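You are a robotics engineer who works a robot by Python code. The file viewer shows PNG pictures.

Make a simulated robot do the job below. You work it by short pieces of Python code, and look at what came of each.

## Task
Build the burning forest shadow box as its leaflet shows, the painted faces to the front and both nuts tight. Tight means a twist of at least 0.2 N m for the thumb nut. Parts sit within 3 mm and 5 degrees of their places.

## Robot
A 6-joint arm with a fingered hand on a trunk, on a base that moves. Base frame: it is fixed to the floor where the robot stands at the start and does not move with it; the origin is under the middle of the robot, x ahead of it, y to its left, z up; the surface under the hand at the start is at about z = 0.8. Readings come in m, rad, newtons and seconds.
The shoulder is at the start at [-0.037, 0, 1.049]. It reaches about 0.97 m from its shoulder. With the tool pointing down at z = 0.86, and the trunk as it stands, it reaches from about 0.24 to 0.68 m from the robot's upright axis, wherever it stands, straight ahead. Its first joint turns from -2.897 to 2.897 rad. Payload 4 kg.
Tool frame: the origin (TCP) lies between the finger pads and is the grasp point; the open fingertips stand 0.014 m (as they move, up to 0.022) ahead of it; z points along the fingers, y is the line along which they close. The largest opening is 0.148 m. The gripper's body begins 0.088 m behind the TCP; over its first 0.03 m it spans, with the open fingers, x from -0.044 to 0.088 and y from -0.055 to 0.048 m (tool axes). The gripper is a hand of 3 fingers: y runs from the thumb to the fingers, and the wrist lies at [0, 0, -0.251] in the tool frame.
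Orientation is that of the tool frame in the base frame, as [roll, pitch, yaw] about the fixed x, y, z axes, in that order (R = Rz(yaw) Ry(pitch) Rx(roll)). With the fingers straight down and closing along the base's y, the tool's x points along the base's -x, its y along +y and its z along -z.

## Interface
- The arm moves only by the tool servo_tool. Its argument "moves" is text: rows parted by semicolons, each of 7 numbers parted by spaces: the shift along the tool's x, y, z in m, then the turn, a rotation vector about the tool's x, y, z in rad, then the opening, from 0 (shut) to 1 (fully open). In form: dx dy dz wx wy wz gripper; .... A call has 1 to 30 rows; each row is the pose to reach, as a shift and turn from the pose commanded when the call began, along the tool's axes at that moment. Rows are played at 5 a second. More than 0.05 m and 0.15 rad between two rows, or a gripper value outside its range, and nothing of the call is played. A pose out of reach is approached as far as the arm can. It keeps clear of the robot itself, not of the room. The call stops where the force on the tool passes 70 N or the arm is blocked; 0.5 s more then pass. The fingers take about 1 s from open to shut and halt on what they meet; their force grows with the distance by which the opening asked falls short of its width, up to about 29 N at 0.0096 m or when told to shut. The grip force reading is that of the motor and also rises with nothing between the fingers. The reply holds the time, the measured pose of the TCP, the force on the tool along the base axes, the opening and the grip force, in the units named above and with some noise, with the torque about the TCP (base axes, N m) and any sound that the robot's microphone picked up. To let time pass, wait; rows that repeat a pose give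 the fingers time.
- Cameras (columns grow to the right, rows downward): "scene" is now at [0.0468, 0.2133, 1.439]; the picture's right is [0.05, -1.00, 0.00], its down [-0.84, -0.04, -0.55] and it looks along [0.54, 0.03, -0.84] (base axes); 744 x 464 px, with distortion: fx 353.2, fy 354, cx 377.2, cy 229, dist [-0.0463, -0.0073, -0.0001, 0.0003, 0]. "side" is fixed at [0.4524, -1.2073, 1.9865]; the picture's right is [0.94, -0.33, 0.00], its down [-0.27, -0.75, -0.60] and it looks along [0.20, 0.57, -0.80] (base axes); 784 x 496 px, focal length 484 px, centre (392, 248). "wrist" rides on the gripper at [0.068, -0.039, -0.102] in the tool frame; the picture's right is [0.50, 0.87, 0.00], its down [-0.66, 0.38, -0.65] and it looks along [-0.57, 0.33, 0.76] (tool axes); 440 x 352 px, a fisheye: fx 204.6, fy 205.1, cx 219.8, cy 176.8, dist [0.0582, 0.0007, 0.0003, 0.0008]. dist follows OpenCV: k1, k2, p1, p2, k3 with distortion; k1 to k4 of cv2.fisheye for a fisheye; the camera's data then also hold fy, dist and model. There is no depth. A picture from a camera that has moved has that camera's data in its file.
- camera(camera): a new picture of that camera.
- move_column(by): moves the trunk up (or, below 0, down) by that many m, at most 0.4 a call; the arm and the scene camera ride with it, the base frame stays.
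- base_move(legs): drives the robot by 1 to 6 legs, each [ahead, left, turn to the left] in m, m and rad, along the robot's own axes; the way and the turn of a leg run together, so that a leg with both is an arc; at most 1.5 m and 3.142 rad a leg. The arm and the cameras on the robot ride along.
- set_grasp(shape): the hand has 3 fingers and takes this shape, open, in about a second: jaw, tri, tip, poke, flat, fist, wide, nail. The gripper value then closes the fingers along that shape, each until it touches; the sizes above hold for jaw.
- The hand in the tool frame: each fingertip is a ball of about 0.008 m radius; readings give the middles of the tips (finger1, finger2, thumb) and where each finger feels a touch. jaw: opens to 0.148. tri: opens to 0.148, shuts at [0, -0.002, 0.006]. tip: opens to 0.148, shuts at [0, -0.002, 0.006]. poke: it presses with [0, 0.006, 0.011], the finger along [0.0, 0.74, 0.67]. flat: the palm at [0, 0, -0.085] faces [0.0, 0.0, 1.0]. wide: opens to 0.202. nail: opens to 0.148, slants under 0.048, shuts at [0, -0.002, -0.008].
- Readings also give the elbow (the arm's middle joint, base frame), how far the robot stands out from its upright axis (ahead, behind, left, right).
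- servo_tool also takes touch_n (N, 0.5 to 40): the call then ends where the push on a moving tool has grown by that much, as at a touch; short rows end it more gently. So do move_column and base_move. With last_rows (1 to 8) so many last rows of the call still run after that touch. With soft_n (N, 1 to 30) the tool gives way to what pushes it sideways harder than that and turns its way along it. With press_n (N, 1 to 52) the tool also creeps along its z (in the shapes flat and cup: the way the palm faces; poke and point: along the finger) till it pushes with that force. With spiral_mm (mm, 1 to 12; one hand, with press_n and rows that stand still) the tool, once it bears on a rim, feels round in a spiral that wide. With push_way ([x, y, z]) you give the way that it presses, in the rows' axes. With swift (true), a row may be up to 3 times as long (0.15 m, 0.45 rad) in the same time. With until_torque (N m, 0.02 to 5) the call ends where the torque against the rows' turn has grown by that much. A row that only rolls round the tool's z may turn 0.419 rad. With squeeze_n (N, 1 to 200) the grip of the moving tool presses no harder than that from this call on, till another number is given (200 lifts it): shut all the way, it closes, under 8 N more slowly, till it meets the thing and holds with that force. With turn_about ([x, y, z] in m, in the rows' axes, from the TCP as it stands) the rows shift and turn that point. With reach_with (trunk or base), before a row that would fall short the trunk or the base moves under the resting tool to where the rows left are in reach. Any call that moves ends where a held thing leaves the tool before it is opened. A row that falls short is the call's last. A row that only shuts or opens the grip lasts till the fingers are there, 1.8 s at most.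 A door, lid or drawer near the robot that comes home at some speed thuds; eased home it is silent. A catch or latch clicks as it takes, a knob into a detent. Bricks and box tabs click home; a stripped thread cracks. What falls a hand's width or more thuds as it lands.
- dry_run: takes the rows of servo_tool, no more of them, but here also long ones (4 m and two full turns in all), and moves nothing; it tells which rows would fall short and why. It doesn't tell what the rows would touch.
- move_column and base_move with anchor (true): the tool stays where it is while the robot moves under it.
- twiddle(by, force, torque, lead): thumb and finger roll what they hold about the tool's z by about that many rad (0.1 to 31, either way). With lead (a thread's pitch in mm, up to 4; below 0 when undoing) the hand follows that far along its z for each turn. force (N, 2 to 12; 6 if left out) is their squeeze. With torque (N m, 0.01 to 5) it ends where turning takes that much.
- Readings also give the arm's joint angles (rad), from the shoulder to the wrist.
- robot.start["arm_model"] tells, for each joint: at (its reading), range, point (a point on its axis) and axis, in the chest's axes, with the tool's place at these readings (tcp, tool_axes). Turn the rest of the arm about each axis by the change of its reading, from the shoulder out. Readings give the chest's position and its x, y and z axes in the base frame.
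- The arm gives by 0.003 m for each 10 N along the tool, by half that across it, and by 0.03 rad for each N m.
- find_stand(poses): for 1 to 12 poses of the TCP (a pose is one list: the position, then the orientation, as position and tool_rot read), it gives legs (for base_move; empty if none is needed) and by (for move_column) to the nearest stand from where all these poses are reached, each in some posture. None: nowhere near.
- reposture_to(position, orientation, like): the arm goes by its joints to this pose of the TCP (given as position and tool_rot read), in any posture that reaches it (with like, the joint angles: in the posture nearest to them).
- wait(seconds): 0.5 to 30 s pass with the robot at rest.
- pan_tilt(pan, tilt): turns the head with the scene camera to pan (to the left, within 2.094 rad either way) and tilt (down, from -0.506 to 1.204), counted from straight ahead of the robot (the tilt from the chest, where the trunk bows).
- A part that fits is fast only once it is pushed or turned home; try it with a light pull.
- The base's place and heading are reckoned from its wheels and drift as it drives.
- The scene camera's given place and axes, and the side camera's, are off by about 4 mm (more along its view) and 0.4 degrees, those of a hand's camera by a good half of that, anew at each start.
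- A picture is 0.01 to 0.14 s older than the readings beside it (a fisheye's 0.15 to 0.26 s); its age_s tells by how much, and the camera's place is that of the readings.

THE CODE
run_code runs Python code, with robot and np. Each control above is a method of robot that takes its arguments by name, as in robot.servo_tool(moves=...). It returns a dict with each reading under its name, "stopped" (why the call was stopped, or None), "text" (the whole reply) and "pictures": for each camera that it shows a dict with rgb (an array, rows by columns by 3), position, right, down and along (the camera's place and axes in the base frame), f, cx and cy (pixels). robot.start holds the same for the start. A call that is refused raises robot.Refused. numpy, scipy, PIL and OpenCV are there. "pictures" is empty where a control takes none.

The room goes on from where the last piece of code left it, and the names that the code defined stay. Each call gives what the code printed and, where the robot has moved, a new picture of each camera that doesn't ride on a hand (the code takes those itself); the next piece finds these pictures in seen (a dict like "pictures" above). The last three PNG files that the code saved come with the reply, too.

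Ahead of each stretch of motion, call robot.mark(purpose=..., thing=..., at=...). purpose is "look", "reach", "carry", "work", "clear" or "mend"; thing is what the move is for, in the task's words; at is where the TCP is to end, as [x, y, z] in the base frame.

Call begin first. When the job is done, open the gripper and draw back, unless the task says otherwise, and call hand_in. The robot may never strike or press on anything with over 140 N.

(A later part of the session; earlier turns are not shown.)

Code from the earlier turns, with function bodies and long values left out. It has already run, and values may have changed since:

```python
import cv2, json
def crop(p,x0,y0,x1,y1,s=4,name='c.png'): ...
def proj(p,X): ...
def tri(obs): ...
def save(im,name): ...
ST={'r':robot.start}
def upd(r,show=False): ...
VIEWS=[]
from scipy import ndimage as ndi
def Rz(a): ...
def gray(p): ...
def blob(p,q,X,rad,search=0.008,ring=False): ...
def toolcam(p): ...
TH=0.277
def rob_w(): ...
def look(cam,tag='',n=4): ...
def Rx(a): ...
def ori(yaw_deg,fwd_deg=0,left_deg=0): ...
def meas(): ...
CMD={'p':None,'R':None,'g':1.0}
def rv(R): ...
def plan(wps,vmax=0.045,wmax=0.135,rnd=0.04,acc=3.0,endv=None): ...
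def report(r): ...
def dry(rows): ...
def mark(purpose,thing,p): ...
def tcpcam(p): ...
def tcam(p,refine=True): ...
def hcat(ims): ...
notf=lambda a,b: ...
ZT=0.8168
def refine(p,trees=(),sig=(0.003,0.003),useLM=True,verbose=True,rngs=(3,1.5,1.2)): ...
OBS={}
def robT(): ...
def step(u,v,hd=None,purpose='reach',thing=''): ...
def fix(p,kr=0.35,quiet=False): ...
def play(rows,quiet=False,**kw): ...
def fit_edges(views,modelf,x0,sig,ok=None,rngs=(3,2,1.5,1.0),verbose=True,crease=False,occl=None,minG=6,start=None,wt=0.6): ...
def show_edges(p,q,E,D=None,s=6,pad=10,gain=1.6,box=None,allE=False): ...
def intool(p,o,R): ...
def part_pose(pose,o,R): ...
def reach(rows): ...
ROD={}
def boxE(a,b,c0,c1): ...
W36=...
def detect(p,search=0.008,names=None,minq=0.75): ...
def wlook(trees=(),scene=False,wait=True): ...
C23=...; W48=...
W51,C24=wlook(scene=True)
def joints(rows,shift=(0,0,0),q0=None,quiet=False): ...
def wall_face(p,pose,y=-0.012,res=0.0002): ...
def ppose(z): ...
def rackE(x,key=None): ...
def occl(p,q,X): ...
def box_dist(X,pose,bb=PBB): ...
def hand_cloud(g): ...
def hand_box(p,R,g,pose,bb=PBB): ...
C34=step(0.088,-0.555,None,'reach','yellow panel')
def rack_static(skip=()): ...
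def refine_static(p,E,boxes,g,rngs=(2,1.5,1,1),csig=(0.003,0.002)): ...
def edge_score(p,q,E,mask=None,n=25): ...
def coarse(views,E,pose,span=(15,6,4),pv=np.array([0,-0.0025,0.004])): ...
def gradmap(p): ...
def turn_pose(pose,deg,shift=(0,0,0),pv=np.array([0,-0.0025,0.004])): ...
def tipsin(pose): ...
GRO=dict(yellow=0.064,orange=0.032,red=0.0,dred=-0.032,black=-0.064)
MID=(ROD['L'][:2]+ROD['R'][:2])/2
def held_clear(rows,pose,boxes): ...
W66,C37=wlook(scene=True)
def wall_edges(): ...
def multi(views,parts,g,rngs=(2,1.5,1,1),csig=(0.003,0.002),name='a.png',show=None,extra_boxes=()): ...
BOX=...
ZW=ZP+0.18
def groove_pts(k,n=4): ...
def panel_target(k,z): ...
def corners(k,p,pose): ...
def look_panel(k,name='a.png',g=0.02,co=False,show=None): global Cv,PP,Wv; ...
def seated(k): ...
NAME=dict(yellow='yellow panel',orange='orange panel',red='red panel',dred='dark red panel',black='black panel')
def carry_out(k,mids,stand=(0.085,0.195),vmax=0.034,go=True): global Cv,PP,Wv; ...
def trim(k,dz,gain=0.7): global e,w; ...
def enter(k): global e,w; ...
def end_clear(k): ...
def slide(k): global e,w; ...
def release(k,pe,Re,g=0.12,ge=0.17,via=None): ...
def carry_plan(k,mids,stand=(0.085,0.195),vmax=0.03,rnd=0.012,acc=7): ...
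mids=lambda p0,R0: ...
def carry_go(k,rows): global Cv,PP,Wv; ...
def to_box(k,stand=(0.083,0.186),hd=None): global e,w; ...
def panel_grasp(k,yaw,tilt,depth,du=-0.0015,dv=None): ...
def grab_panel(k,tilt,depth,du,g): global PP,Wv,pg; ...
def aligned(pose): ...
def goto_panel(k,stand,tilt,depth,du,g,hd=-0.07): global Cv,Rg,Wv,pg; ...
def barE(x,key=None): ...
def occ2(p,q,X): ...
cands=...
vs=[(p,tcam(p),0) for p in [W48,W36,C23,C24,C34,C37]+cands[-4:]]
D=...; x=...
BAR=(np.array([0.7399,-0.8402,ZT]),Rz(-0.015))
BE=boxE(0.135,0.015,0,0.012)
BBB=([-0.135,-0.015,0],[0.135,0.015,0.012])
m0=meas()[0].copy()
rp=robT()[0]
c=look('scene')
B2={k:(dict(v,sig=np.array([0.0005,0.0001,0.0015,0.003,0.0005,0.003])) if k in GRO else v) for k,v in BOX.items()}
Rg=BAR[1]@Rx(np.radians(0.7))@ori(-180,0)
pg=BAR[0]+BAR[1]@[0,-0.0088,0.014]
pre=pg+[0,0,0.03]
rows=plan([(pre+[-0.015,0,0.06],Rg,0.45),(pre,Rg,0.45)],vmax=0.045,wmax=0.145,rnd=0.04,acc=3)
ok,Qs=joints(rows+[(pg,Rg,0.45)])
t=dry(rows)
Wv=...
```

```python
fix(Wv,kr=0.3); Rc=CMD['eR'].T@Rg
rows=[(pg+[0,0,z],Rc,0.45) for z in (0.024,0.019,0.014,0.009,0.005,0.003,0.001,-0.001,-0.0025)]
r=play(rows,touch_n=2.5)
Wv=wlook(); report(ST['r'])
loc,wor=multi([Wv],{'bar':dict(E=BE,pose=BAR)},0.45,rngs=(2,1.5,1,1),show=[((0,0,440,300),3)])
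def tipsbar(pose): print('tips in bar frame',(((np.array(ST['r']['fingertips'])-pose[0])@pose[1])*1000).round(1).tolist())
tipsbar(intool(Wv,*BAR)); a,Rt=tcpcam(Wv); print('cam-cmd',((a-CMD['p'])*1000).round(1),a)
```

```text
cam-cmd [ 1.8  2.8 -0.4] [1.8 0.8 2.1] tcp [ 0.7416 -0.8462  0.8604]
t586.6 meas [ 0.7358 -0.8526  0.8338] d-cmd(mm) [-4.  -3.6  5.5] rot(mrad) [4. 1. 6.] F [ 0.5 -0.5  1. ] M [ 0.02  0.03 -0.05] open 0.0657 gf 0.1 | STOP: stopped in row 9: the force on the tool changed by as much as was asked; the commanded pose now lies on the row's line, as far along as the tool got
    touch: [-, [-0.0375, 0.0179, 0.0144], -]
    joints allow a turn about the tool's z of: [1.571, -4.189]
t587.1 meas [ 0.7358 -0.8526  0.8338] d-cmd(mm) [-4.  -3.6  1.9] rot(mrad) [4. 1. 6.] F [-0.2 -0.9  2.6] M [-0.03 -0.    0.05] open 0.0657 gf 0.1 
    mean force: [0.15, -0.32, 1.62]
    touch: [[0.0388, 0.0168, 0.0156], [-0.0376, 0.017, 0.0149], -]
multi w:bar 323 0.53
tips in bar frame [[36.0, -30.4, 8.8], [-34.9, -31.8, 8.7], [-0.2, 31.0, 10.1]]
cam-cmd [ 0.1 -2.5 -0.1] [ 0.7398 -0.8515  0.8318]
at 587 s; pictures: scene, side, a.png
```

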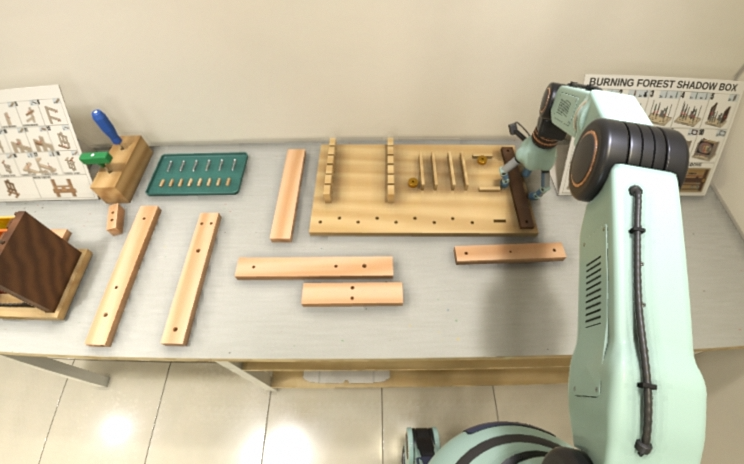

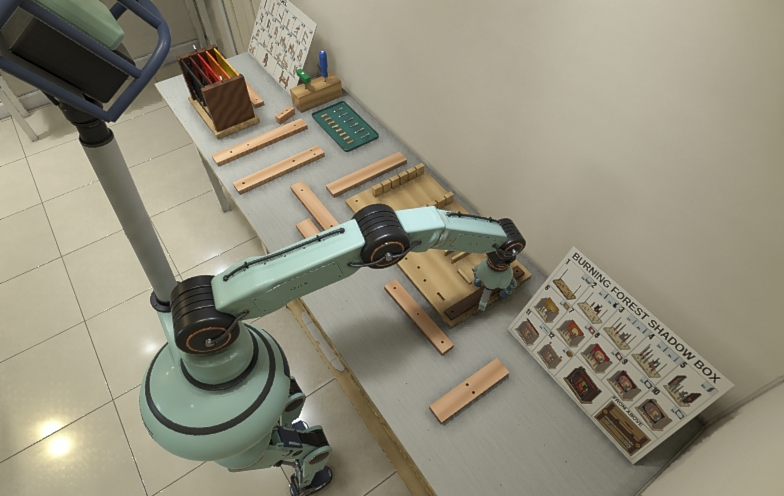

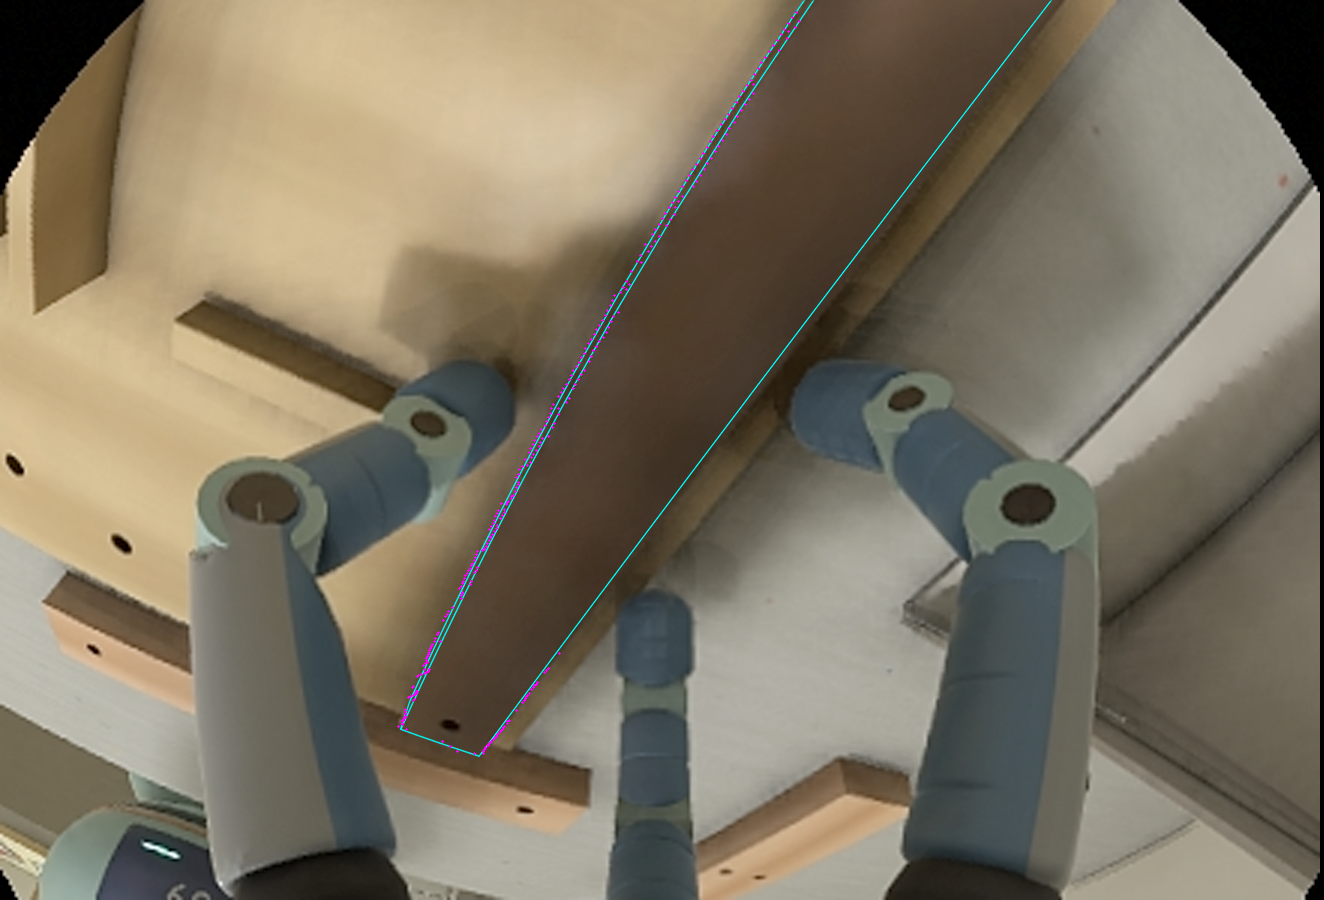

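```python
p0=CMD['p']+[0,0.0015,-0.0002]; R0=Rx(-0.014)@CMD['R']
r=play([(p0,R0,0.45),(p0,R0,0)],squeeze_n=8); print(r['fingertips'])
if r['grip_force']<6: r=upd(robot.wait(seconds=0.5))
Wv=wlook(); report(ST['r']); print(ST['r']['fingertips'])
BSIG=np.array([0.001,0.002,0.0002,0.002,0.0005,0.02])
loc,wor=multi([Wv],{'bar':dict(E=BE,pose=BAR,sig=BSIG)},0.3,rngs=(3,2,1.5,1),show=[((0,0,440,300),3)])
BP=intool(Wv,*loc['bar']); tipsbar(BP)
```

```text
t588.6 meas [ 0.7373 -0.8503  0.8348] d-cmd(mm) [-2.5 -2.8  3.1] rot(mrad) [ 3. -0.  4.] F [1.4 0.1 2.7] M [-0.04 -0.1   0.01] open 0.0402 gf 0.0 
    touch: [[0.0233, 0.0103, 0.0133], -, [0.0005, -0.0245, 0.007]]
    joints allow a turn about the tool's z of: [1.571, -4.363]
[[0.024, 0.015, 0.0074], [-0.0262, 0.0146, 0.0059], [0.0001, -0.0313, 0.0074]]
t589.6 meas [ 0.7366 -0.8506  0.8338] d-cmd(mm) [-3.1 -3.1  2.1] rot(mrad) [3. 2. 4.] F [ 1.1 -0.1  0.6] M [ 0.    0.01 -0.04] open 0.0383 gf 7.9 
    mean force: [0.16, 0.54, 1.14]
    touch: [[0.0158, 0.0077, 0.0045], [-0.0188, 0.0066, 0.0037], [-0.0004, -0.0251, 0.0075]]
[[0.0162, 0.0128, 0.004], [-0.017, 0.0129, 0.0031], [-0.0001, -0.03, 0.0059]]
multi w:bar 280 0.28
    bar [-0.3 -0.8  0.1] [-0.01  0.    0.46]
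tips in bar frame [[16.2, -21.0, 9.7], [-17.0, -20.9, 10.7], [0.2, 21.9, 7.9]]
at 590 s; pictures: scene, side, a.png
```

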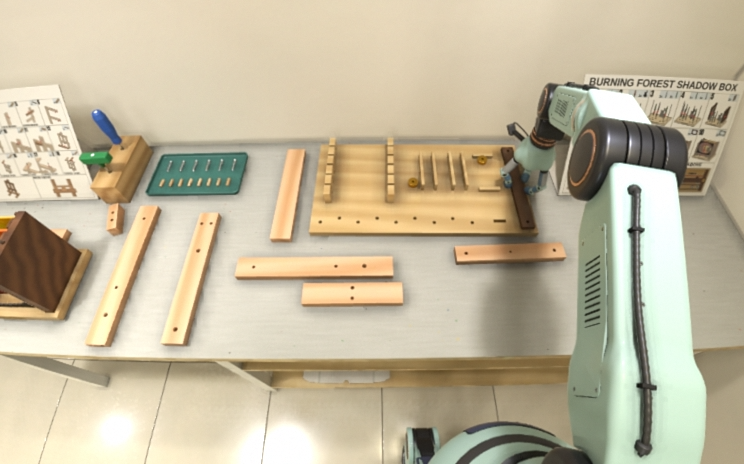

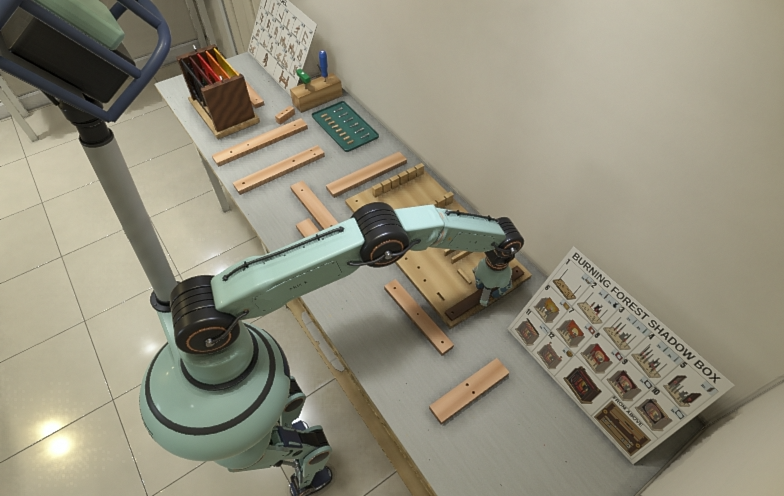

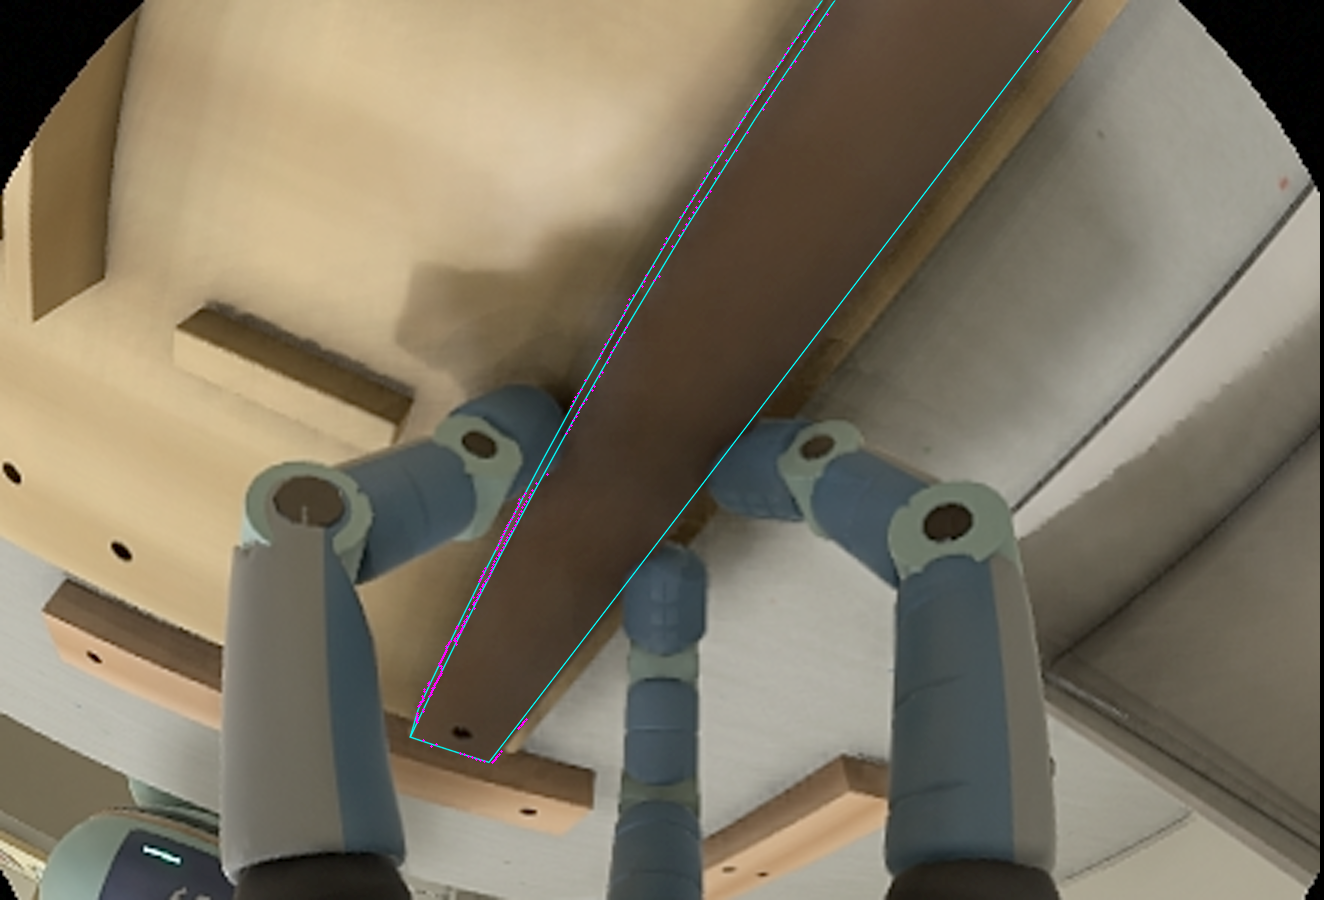

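```python
import inspect
w=look('wrist'); c=look('scene')
crop(w,0,0,440,352,2,'w.png'); crop(c,0,0,744,464,2,'c.png')
print(BE.shape,BBB,BSIG); print(list(BOX), BOX['board'].keys() if 'board' in BOX else '')
```

```text
(12, 4, 3) ([-0.135, -0.015, 0], [0.135, 0.015, 0.012]) [0.001  0.002  0.0002 0.002  0.0005 0.02  ]
['board', 'wL', 'wR', 'rods', 'yellow', 'orange', 'red', 'dred', 'black'] dict_keys(['E', 'pose', 'draw'])
at 590 s; pictures: w.png, c.png
```

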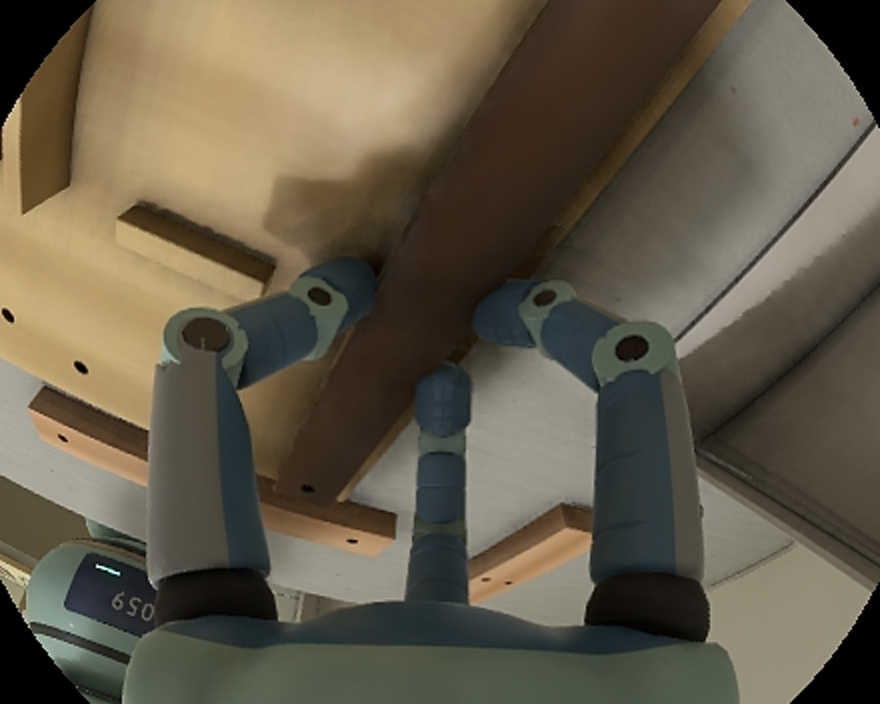

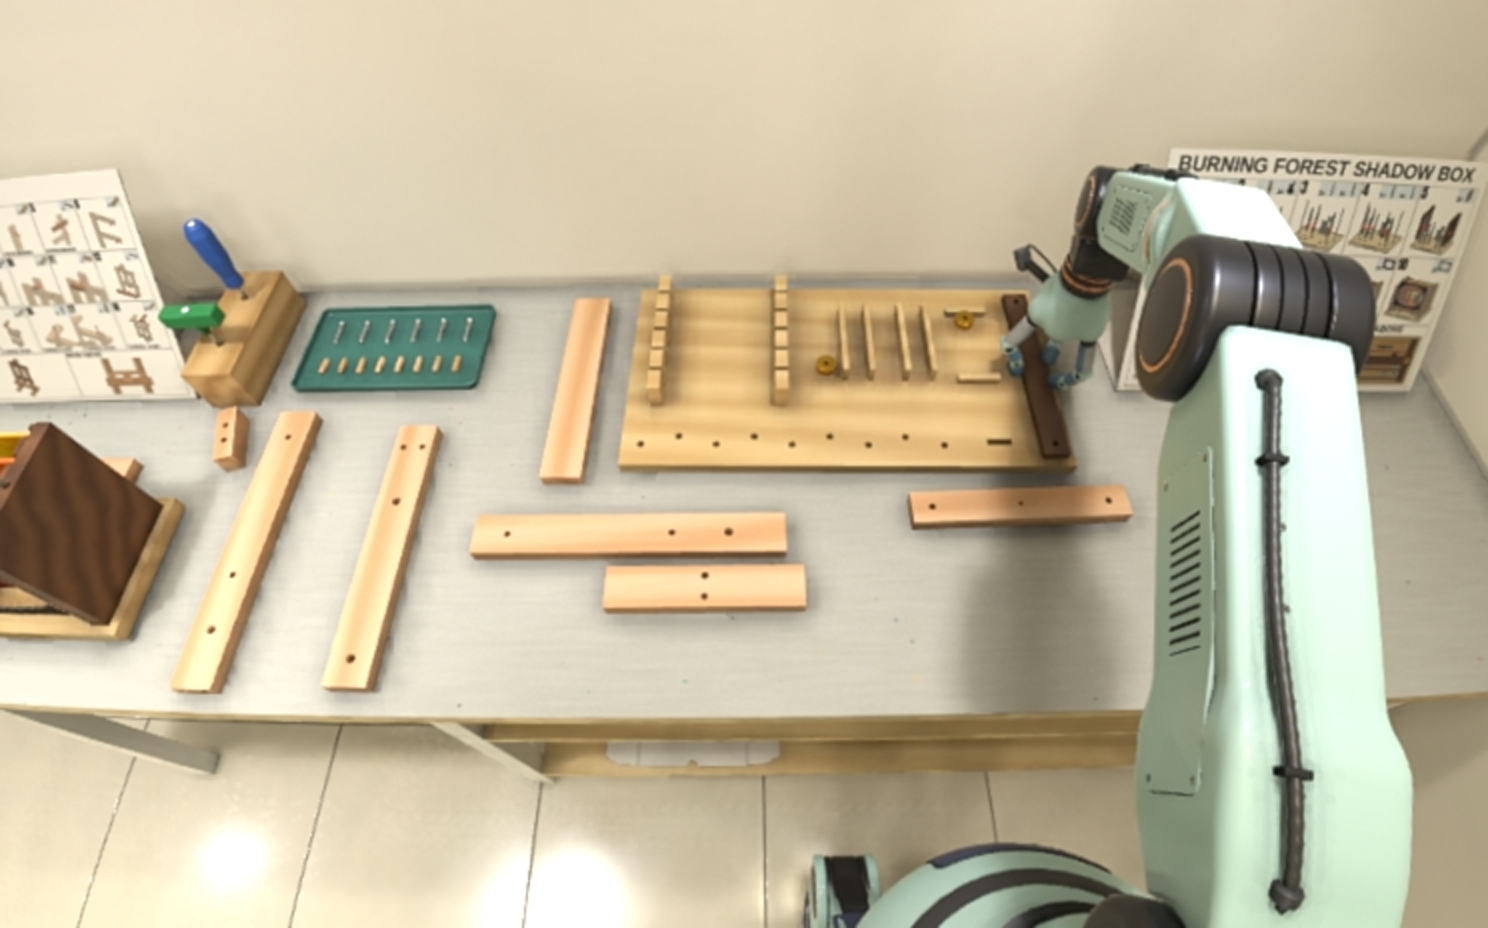

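```python
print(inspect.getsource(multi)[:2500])
p0=CMD['p'].copy(); R0=CMD['R'].copy()
mark('carry','top bar',p0+[0,0,0.016])
rows=[(p0+[0,0,z],R0,0) for z in (0.002,0.005,0.009,0.013,0.016)]
r=play(rows)
Wv,Cv=wlook(scene=True); report(ST['r']); tipsbar(BP); print(ST['r']['touch'])
loc,wor=multi([Wv,Cv],{'bar':dict(E=BE,pose=BP,sig=[0.001,0.001,0.002,0.05,0.02,0.01],bb=BBB,hand=True)},0.26,show=[((60,0,400,300),3),((480,130,560,240),8)],name='a.png')
print(loc['bar'],wor['bar'])
```

```text
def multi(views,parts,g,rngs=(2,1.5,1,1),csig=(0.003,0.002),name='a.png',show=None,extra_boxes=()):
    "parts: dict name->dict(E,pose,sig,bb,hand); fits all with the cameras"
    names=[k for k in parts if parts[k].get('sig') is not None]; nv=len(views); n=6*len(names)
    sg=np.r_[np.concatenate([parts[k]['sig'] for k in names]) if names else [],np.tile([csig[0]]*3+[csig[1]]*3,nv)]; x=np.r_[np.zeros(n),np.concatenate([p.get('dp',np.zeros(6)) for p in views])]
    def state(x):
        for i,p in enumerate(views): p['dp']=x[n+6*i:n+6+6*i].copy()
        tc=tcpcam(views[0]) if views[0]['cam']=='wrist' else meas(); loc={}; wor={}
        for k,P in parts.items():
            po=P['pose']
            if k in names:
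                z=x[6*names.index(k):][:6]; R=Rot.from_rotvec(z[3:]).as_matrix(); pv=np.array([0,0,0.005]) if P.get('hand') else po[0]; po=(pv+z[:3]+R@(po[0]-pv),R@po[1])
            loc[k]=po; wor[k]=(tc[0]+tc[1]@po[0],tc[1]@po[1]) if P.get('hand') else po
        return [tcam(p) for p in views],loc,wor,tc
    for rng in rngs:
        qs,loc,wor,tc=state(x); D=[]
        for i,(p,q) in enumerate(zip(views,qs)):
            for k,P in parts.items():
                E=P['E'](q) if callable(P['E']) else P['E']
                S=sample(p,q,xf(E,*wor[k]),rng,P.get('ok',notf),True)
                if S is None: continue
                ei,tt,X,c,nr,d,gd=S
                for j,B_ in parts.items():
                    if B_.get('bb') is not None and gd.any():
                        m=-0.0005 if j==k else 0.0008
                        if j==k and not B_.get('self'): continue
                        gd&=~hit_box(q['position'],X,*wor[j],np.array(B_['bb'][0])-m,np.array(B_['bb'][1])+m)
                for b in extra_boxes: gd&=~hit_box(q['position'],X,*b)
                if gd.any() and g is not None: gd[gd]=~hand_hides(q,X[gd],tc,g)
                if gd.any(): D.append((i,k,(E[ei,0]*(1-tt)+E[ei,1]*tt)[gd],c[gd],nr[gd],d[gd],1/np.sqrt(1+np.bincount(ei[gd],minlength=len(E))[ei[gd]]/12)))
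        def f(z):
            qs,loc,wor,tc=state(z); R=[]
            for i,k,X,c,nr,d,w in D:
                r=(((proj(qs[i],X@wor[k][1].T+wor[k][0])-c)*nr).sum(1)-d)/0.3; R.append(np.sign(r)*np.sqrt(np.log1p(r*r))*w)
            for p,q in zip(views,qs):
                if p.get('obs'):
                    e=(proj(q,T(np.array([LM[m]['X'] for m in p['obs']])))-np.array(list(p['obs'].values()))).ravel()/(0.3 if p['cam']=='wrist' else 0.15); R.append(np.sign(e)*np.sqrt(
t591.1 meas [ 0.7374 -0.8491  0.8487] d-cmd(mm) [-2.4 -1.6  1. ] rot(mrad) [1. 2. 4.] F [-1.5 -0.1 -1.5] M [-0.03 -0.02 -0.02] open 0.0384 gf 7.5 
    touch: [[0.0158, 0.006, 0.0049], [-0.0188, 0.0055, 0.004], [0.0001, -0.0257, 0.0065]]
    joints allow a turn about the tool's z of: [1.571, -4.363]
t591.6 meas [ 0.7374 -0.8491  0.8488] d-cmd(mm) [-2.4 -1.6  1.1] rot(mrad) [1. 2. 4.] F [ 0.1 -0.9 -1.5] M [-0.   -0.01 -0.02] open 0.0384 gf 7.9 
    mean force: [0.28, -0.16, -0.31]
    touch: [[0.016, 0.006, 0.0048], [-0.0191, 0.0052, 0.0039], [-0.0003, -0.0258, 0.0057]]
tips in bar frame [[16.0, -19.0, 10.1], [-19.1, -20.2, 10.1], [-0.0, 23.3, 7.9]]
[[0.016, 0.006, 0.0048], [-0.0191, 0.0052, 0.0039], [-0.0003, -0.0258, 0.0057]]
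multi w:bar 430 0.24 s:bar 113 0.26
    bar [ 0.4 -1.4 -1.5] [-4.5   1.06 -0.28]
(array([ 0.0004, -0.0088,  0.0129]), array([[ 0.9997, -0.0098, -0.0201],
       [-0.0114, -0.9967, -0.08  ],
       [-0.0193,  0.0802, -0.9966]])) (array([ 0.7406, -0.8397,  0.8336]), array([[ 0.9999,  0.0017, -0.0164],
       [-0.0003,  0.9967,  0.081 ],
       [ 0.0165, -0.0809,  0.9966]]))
at 592 s; pictures: scene, side, a.png
```

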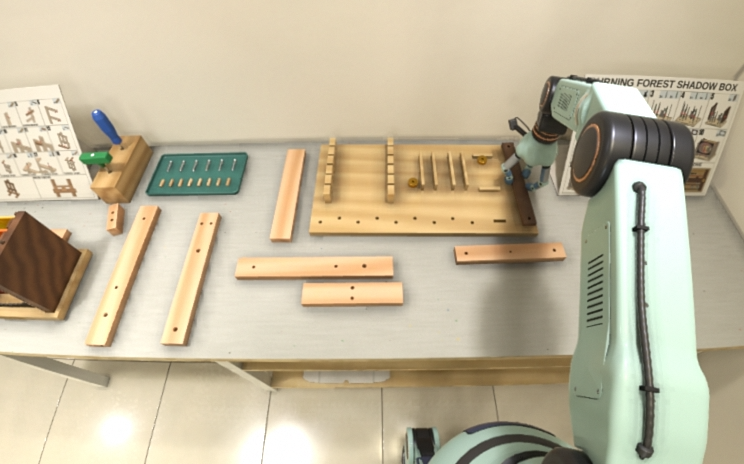

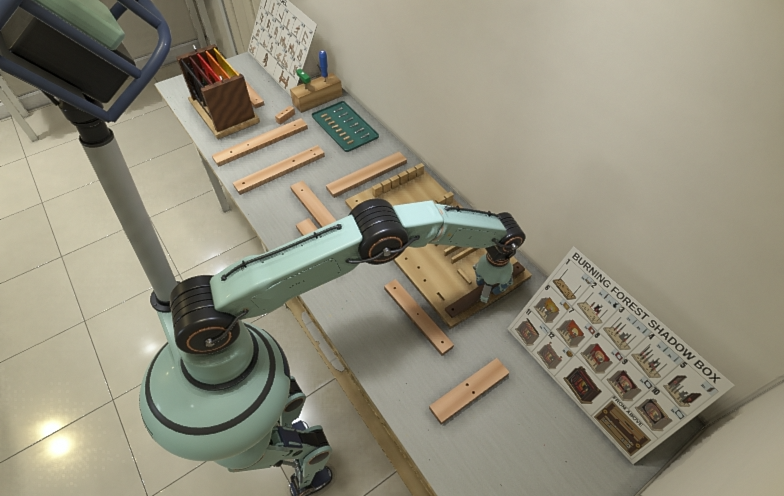

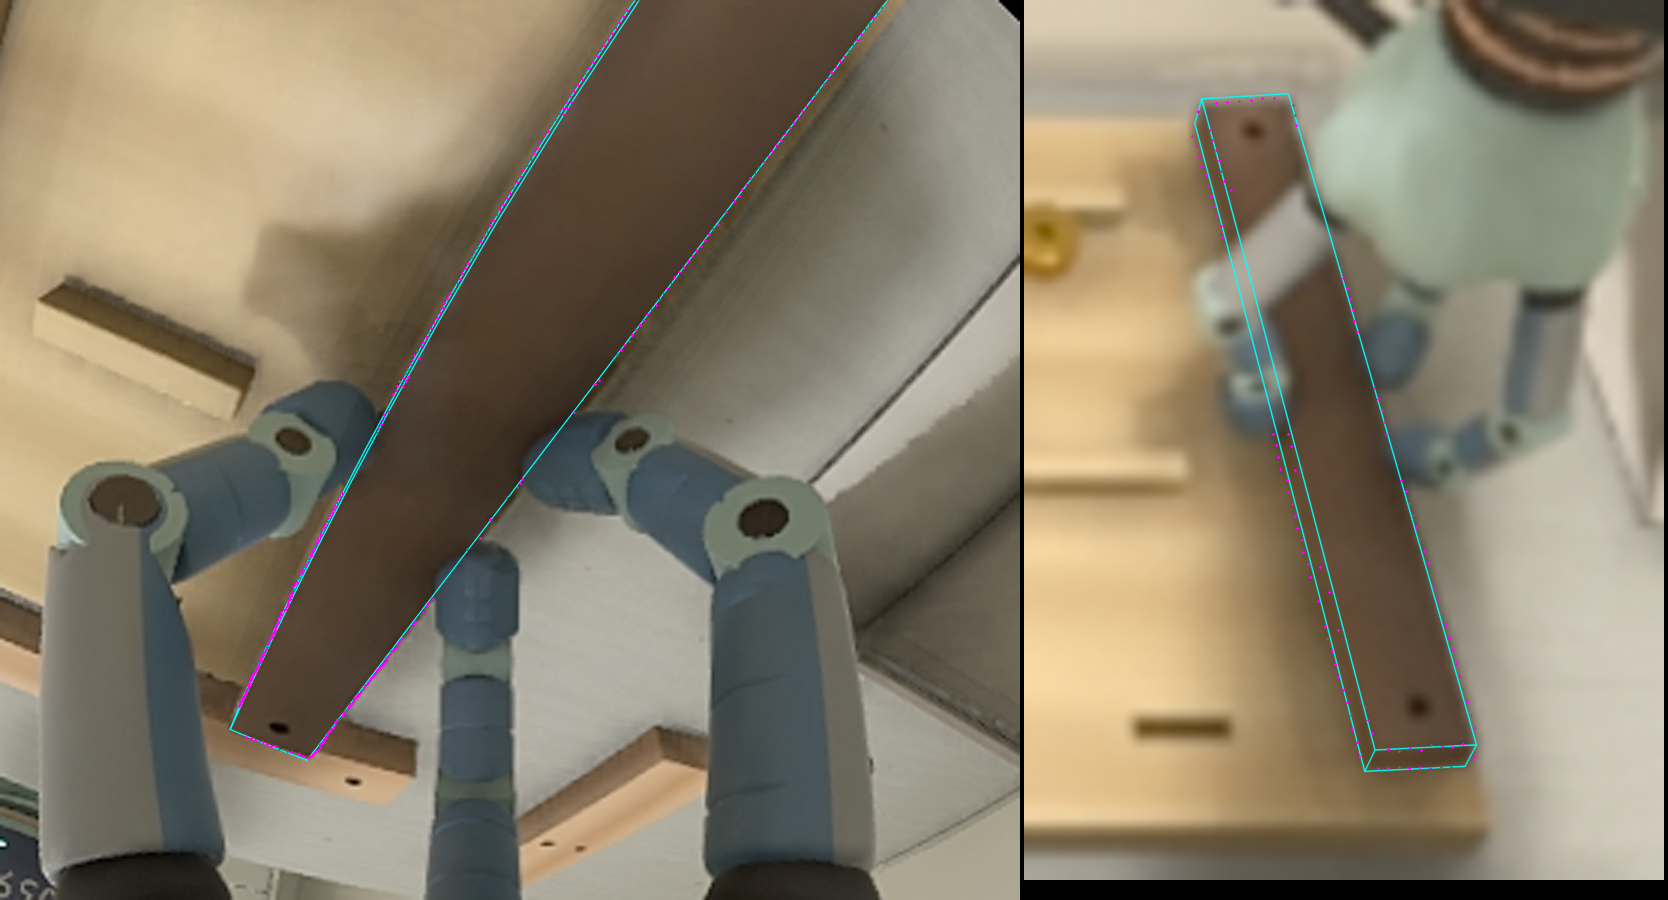

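```python
BP1=loc['bar']
BT=(np.r_[MID[:2],ZW],Rz(np.arctan2(*(np.array(ROD['L'])-np.array(ROD['R']))[1::-1])))
print(BT)
pt,Rt=part_pose(BP,BT[0]+[0,0,0.055],BT[1]); print(pt,Rt)
pr,Rr=robT(); print(pr,rob_w())
pend=pt+[pr[0]-0.083,pr[1]-0.186,0]; print(pend)
p0=CMD['p']
wps=[(p0+[-0.005,0.005,0.06],CMD['R'],0),([0.64,-0.74,0.99],ori(-155),0),(pend,Rt,0)]
rows=plan(wps,vmax=0.03,wmax=0.1,rnd=0.06,acc=4); reach(rows); ok,Qs=joints(rows); print(ok,Qs[:,3].min(),dry(rows))
for p,R,g in rows[::2]:
    o=p+R@BP[0]; ax=R@BP[1][:,0]; print((o+0.135*ax).round(3),(o-0.135*ax).round(3))
print(list(OBS))
```

```text
(array([0.466 , 0.3744, 0.9996]), array([[-0.0101, -0.9999,  0.    ],
       [ 0.9999, -0.0101,  0.    ],
       [ 0.    ,  0.    ,  1.    ]]))
[0.4742 0.3746 1.0684] [[-0.0044  1.     -0.0016]
 [ 1.      0.0044 -0.0014]
 [-0.0014 -0.0016 -1.    ]]
[ 0.0897 -0.6907  0.    ] (array([ 0.2752, -0.6399,  0.    ]), np.float64(0.22254766282948898))
[ 0.4809 -0.5022  1.0684]
reach 0.478..0.683 rows 23
joints end [-0.51  0.21  0.    1.91 -0.06  0.93  0.49] margins [2.36 0.95 0.65 2.8  0.94 1.65] err 0.0000 max step 0.11
True 0.8874693745955957 every row is in reach
[ 0.874 -0.84   0.841] [ 0.604 -0.837  0.84 ]
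[ 0.871 -0.837  0.874] [ 0.601 -0.834  0.874]
[ 0.847 -0.799  0.913] [ 0.578 -0.824  0.912]
[ 0.809 -0.742  0.942] [ 0.547 -0.809  0.941]
[ 0.768 -0.686  0.968] [ 0.521 -0.793  0.967]
[ 0.726 -0.626  0.987] [ 0.502 -0.777  0.986]
[ 0.682 -0.568  1.   ] [ 0.491 -0.758  1.   ]
[ 0.635 -0.513  1.013] [ 0.483 -0.736  1.013]
[ 0.585 -0.462  1.026] [ 0.478 -0.71   1.026]
[ 0.534 -0.416  1.039] [ 0.476 -0.68   1.039]
[ 0.49  -0.381  1.05 ] [ 0.474 -0.65   1.05 ]
[ 0.471 -0.367  1.055] [ 0.474 -0.637  1.055]
['rodR', 'rodL', 'oR', 'deerB', 'oL', 'gL', 'kM', 'gR', 'kL1', 'kL2', 'gF', 'kR', 'wL', 'wR', 'in_yellow', 'in_orange', 'in_red', 'in_dred', 'in_black']
at 592 s; pictures: scene, side
```

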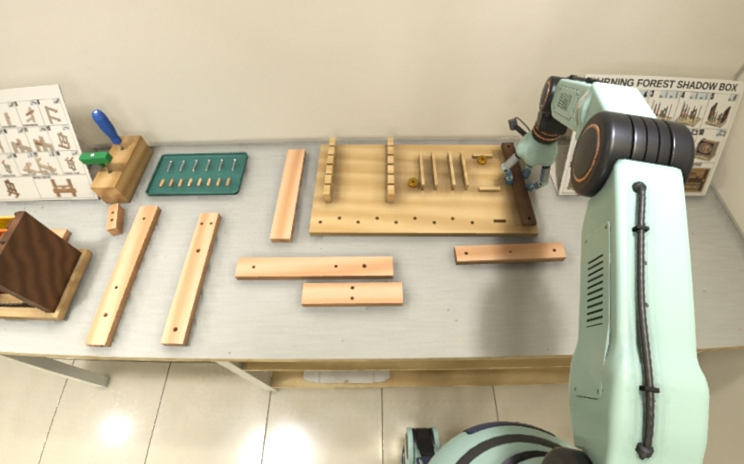

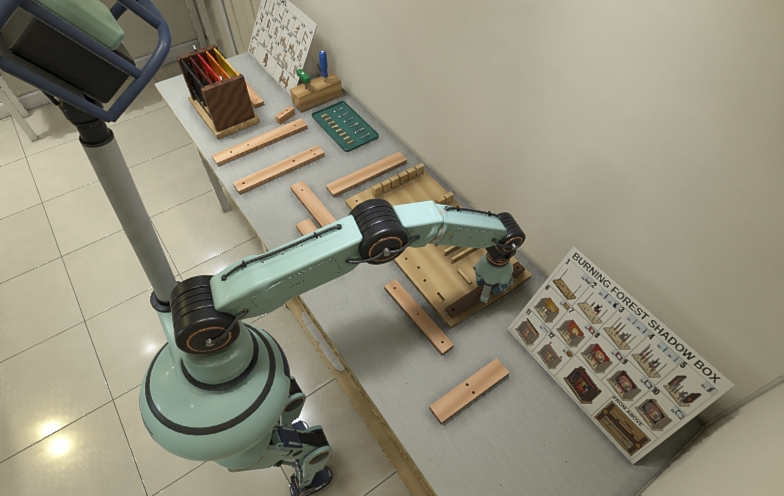

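```python
NAME['bar']='top bar'
mark('carry','top bar',pend)
r=play(rows)
Wv,Cv=wlook(scene=True); report(ST['r']); tipsbar(BP1)
loc,wor=multi([Wv,Cv],{'bar':dict(E=BE,pose=BP1,sig=[0.001,0.001,0.002,0.05,0.02,0.01],bb=BBB,hand=True)},0.26,rngs=(3,2,1.5,1,1),show=[((60,0,400,300),3),((270,120,490,280),4)],name='a.png')
print(loc['bar'],wor['bar'])
```

```text
t596.6 meas [ 0.4765 -0.5069  1.0684] d-cmd(mm) [-4.4 -4.8 -0. ] rot(mrad) [ 4. -1.  0.] F [-0.4 -0.6 -0.5] M [-0.02 -0.03 -0.03] open 0.0383 gf 8.2 
    touch: [[0.0158, 0.0064, 0.0052], [-0.0194, 0.0057, 0.0053], [-0.0001, -0.0258, 0.0063]]
    joints allow a turn about the tool's z of: [2.443, -3.491]
t597.1 meas [ 0.4768 -0.507   1.0684] d-cmd(mm) [-4.1 -4.8 -0. ] rot(mrad) [5. 1. 0.] F [-0.7  0.1 -0.1] M [ 0.01 -0.01  0.  ] open 0.0383 gf 8.6 
    mean force: [0.38, -0.07, -0.73]
    touch: [[0.016, 0.0061, 0.0049], [-0.0189, 0.0055, 0.0055], [-0.0002, -0.0261, 0.0055]]
tips in bar frame [[16.9, -20.1, 5.9], [-19.5, -21.1, 7.3], [-0.4, 22.0, 8.8]]
multi w:bar 337 0.18 s:bar 303 0.16
    bar [-0.5  0.  -0.6] [-1.89  0.88 -0.3 ]
(array([ 0.    , -0.0085,  0.0126]), array([[ 0.9993, -0.0136, -0.0359],
       [-0.0176, -0.9935, -0.1127],
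       [-0.0341,  0.1132, -0.993 ]])) (array([ 0.4682, -0.5052,  1.0538]), array([[-0.0272, -0.9928, -0.1166],
       [ 0.9988, -0.0223, -0.0425],
       [ 0.0396, -0.1176,  0.9923]]))
at 597 s; pictures: scene, side, a.png
```

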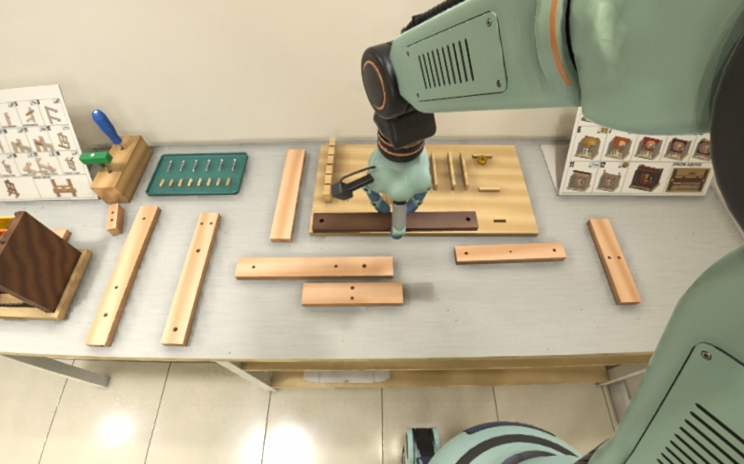

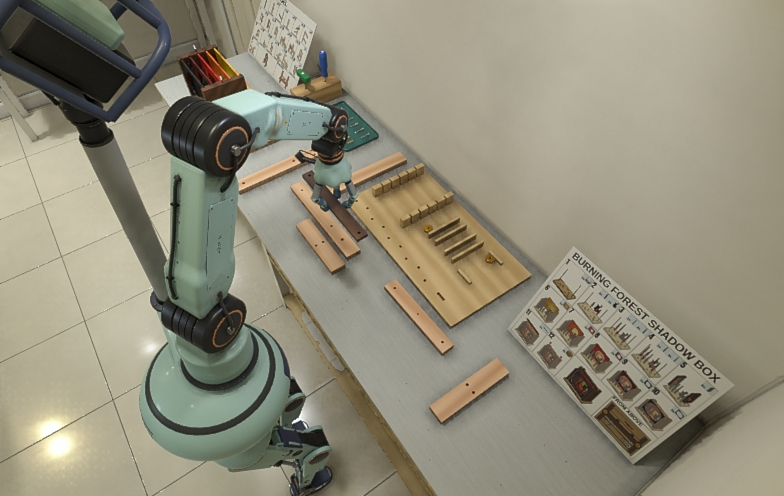

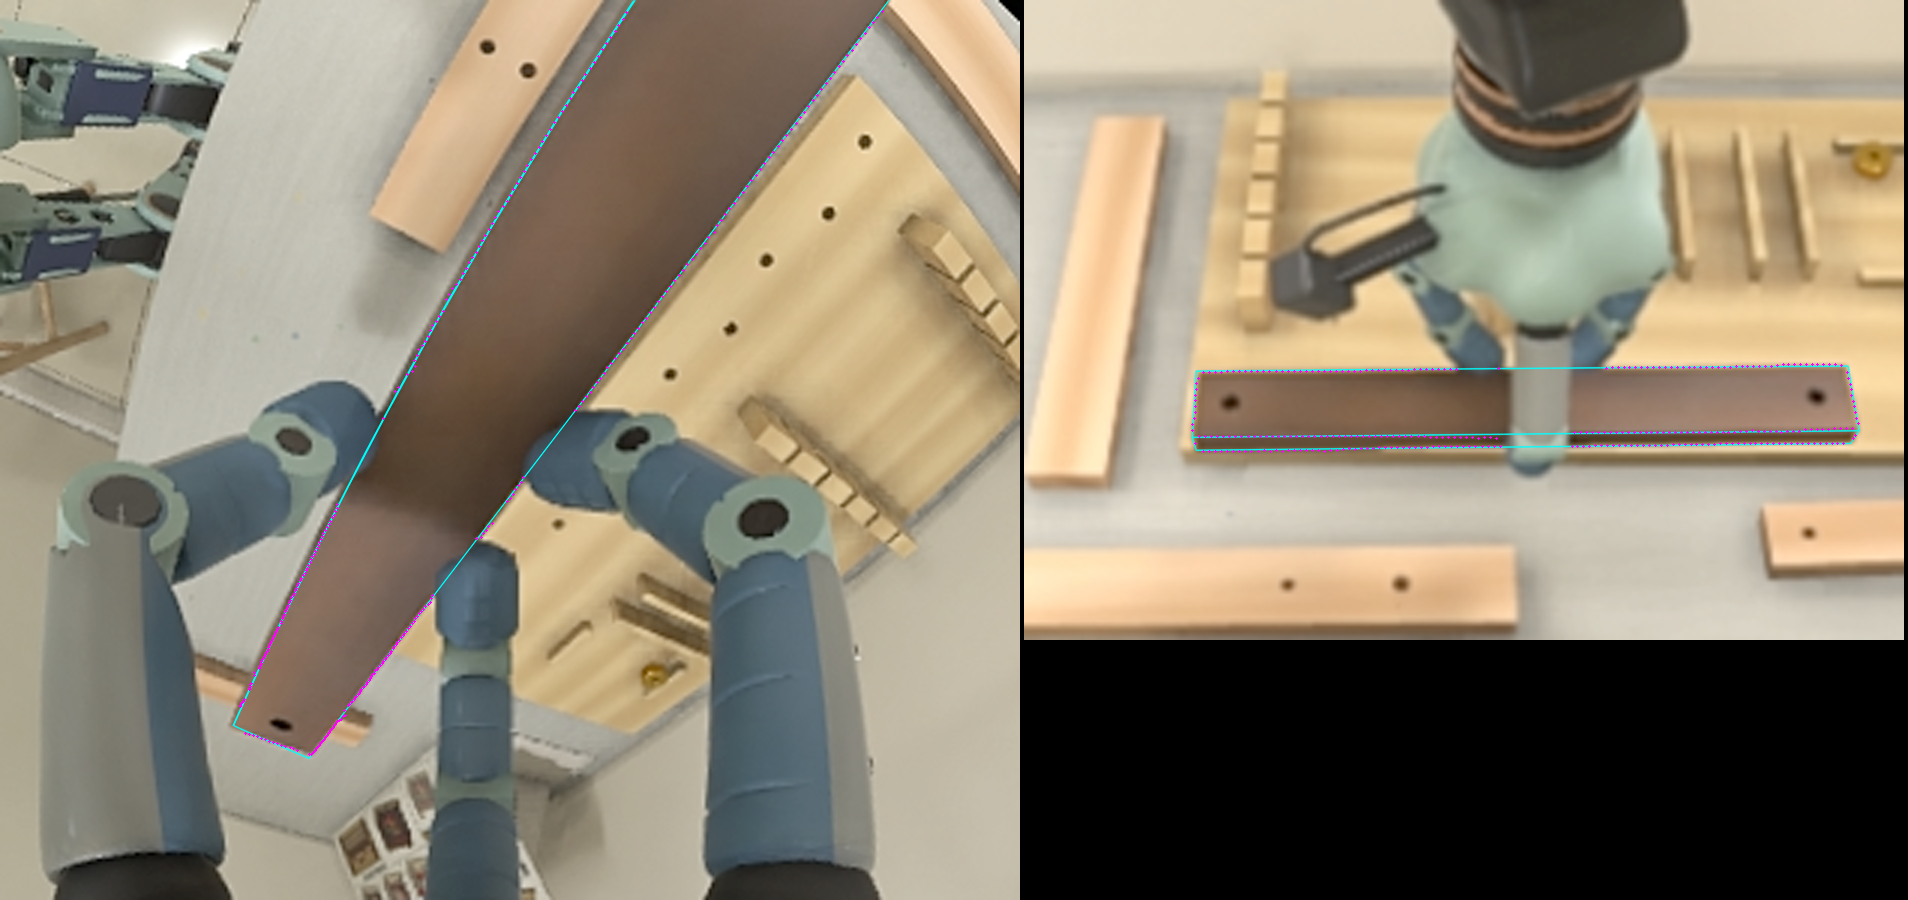

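```python
BP2=loc['bar']; Wb2,Cb2=Wv,Cv
print([ (v['tag'],v['cam']) for v in VIEWS[-8:]] if isinstance(VIEWS,list) else list(VIEWS)[-8:])
print(ST['r']['fingertips'],ST['r']['touch'])
def g_(p,box,s,gain=1.8):
    x0,y0,x1,y1=box; im=cv2.resize(np.ascontiguousarray(p['rgb'][y0:y1,x0:x1]),None,fx=s,fy=s,interpolation=cv2.INTER_CUBIC); return (255*(im/255.)**(1/gain)).astype(np.uint8)
save(hcat([g_(w,(120,0,360,270),3),g_(Wv,(120,0,360,270),3)]),'a.png')
save(np.vstack([g_(Cv,(305,200,405,245),14,1.4),g_(Cv,(390,200,490,245),14,1.4)]),'b.png')
# width of the silhouette in the two wrist pictures
for nm,p in(('tray',w),('air',Wv)):
    m=toolcam(p); G=gray(p)
    out=[]
    for x in(0.08,0.06,0.04,-0.05,-0.08,-0.11):
        ys=np.arange(-0.035,0.02,0.0002); X=np.c_[0*ys+x,ys,0*ys+0.002]; I=np.zeros(len(ys))
        for dx in np.linspace(-0.004,0.004,9):
            uv=proj(m,X+[dx,0,0]); I+=ndi.map_coordinates(G,uv[:,::-1].T,order=3,mode='nearest')/9
        gI=np.gradient(I); a=np.argmin(np.where(ys<-0.015,gI,0)); b=np.argmax(np.where(ys>-0.002,gI,0)); out.append((round(ys[a]*1e3,1),round(ys[b]*1e3,1),round((ys[b]-ys[a])*1e3,1)))
    print(nm,[tuple(map(float,o)) for o in out])
```

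```text
[('W237', 'wrist'), ('W238', 'wrist'), ('W239', 'wrist'), ('S240', 'scene'), ('W241', 'wrist'), ('S242', 'scene'), ('W243', 'wrist'), ('S244', 'scene')]
[[0.0174, 0.0106, 0.005], [-0.019, 0.0119, 0.0043], [-0.0003, -0.0314, 0.0059]] [[0.016, 0.0061, 0.0049], [-0.0189, 0.0055, 0.0055], [-0.0002, -0.0261, 0.0055]]
tray [(-25.0, 9.8, 34.8), (-25.0, 15.2, 40.2), (-28.6, 17.0, 45.6), (-23.2, 13.4, 36.6), (-24.2, 8.8, 33.0), (-24.2, 9.0, 33.2)]
air [(-29.8, 6.2, 36.0), (-30.0, 6.2, 36.2), (-26.6, 8.2, 34.8), (-25.8, 6.4, 32.2), (-25.6, 6.6, 32.2), (-25.2, 6.8, 32.0)]
at 597 s; pictures: a.png, b.png
```

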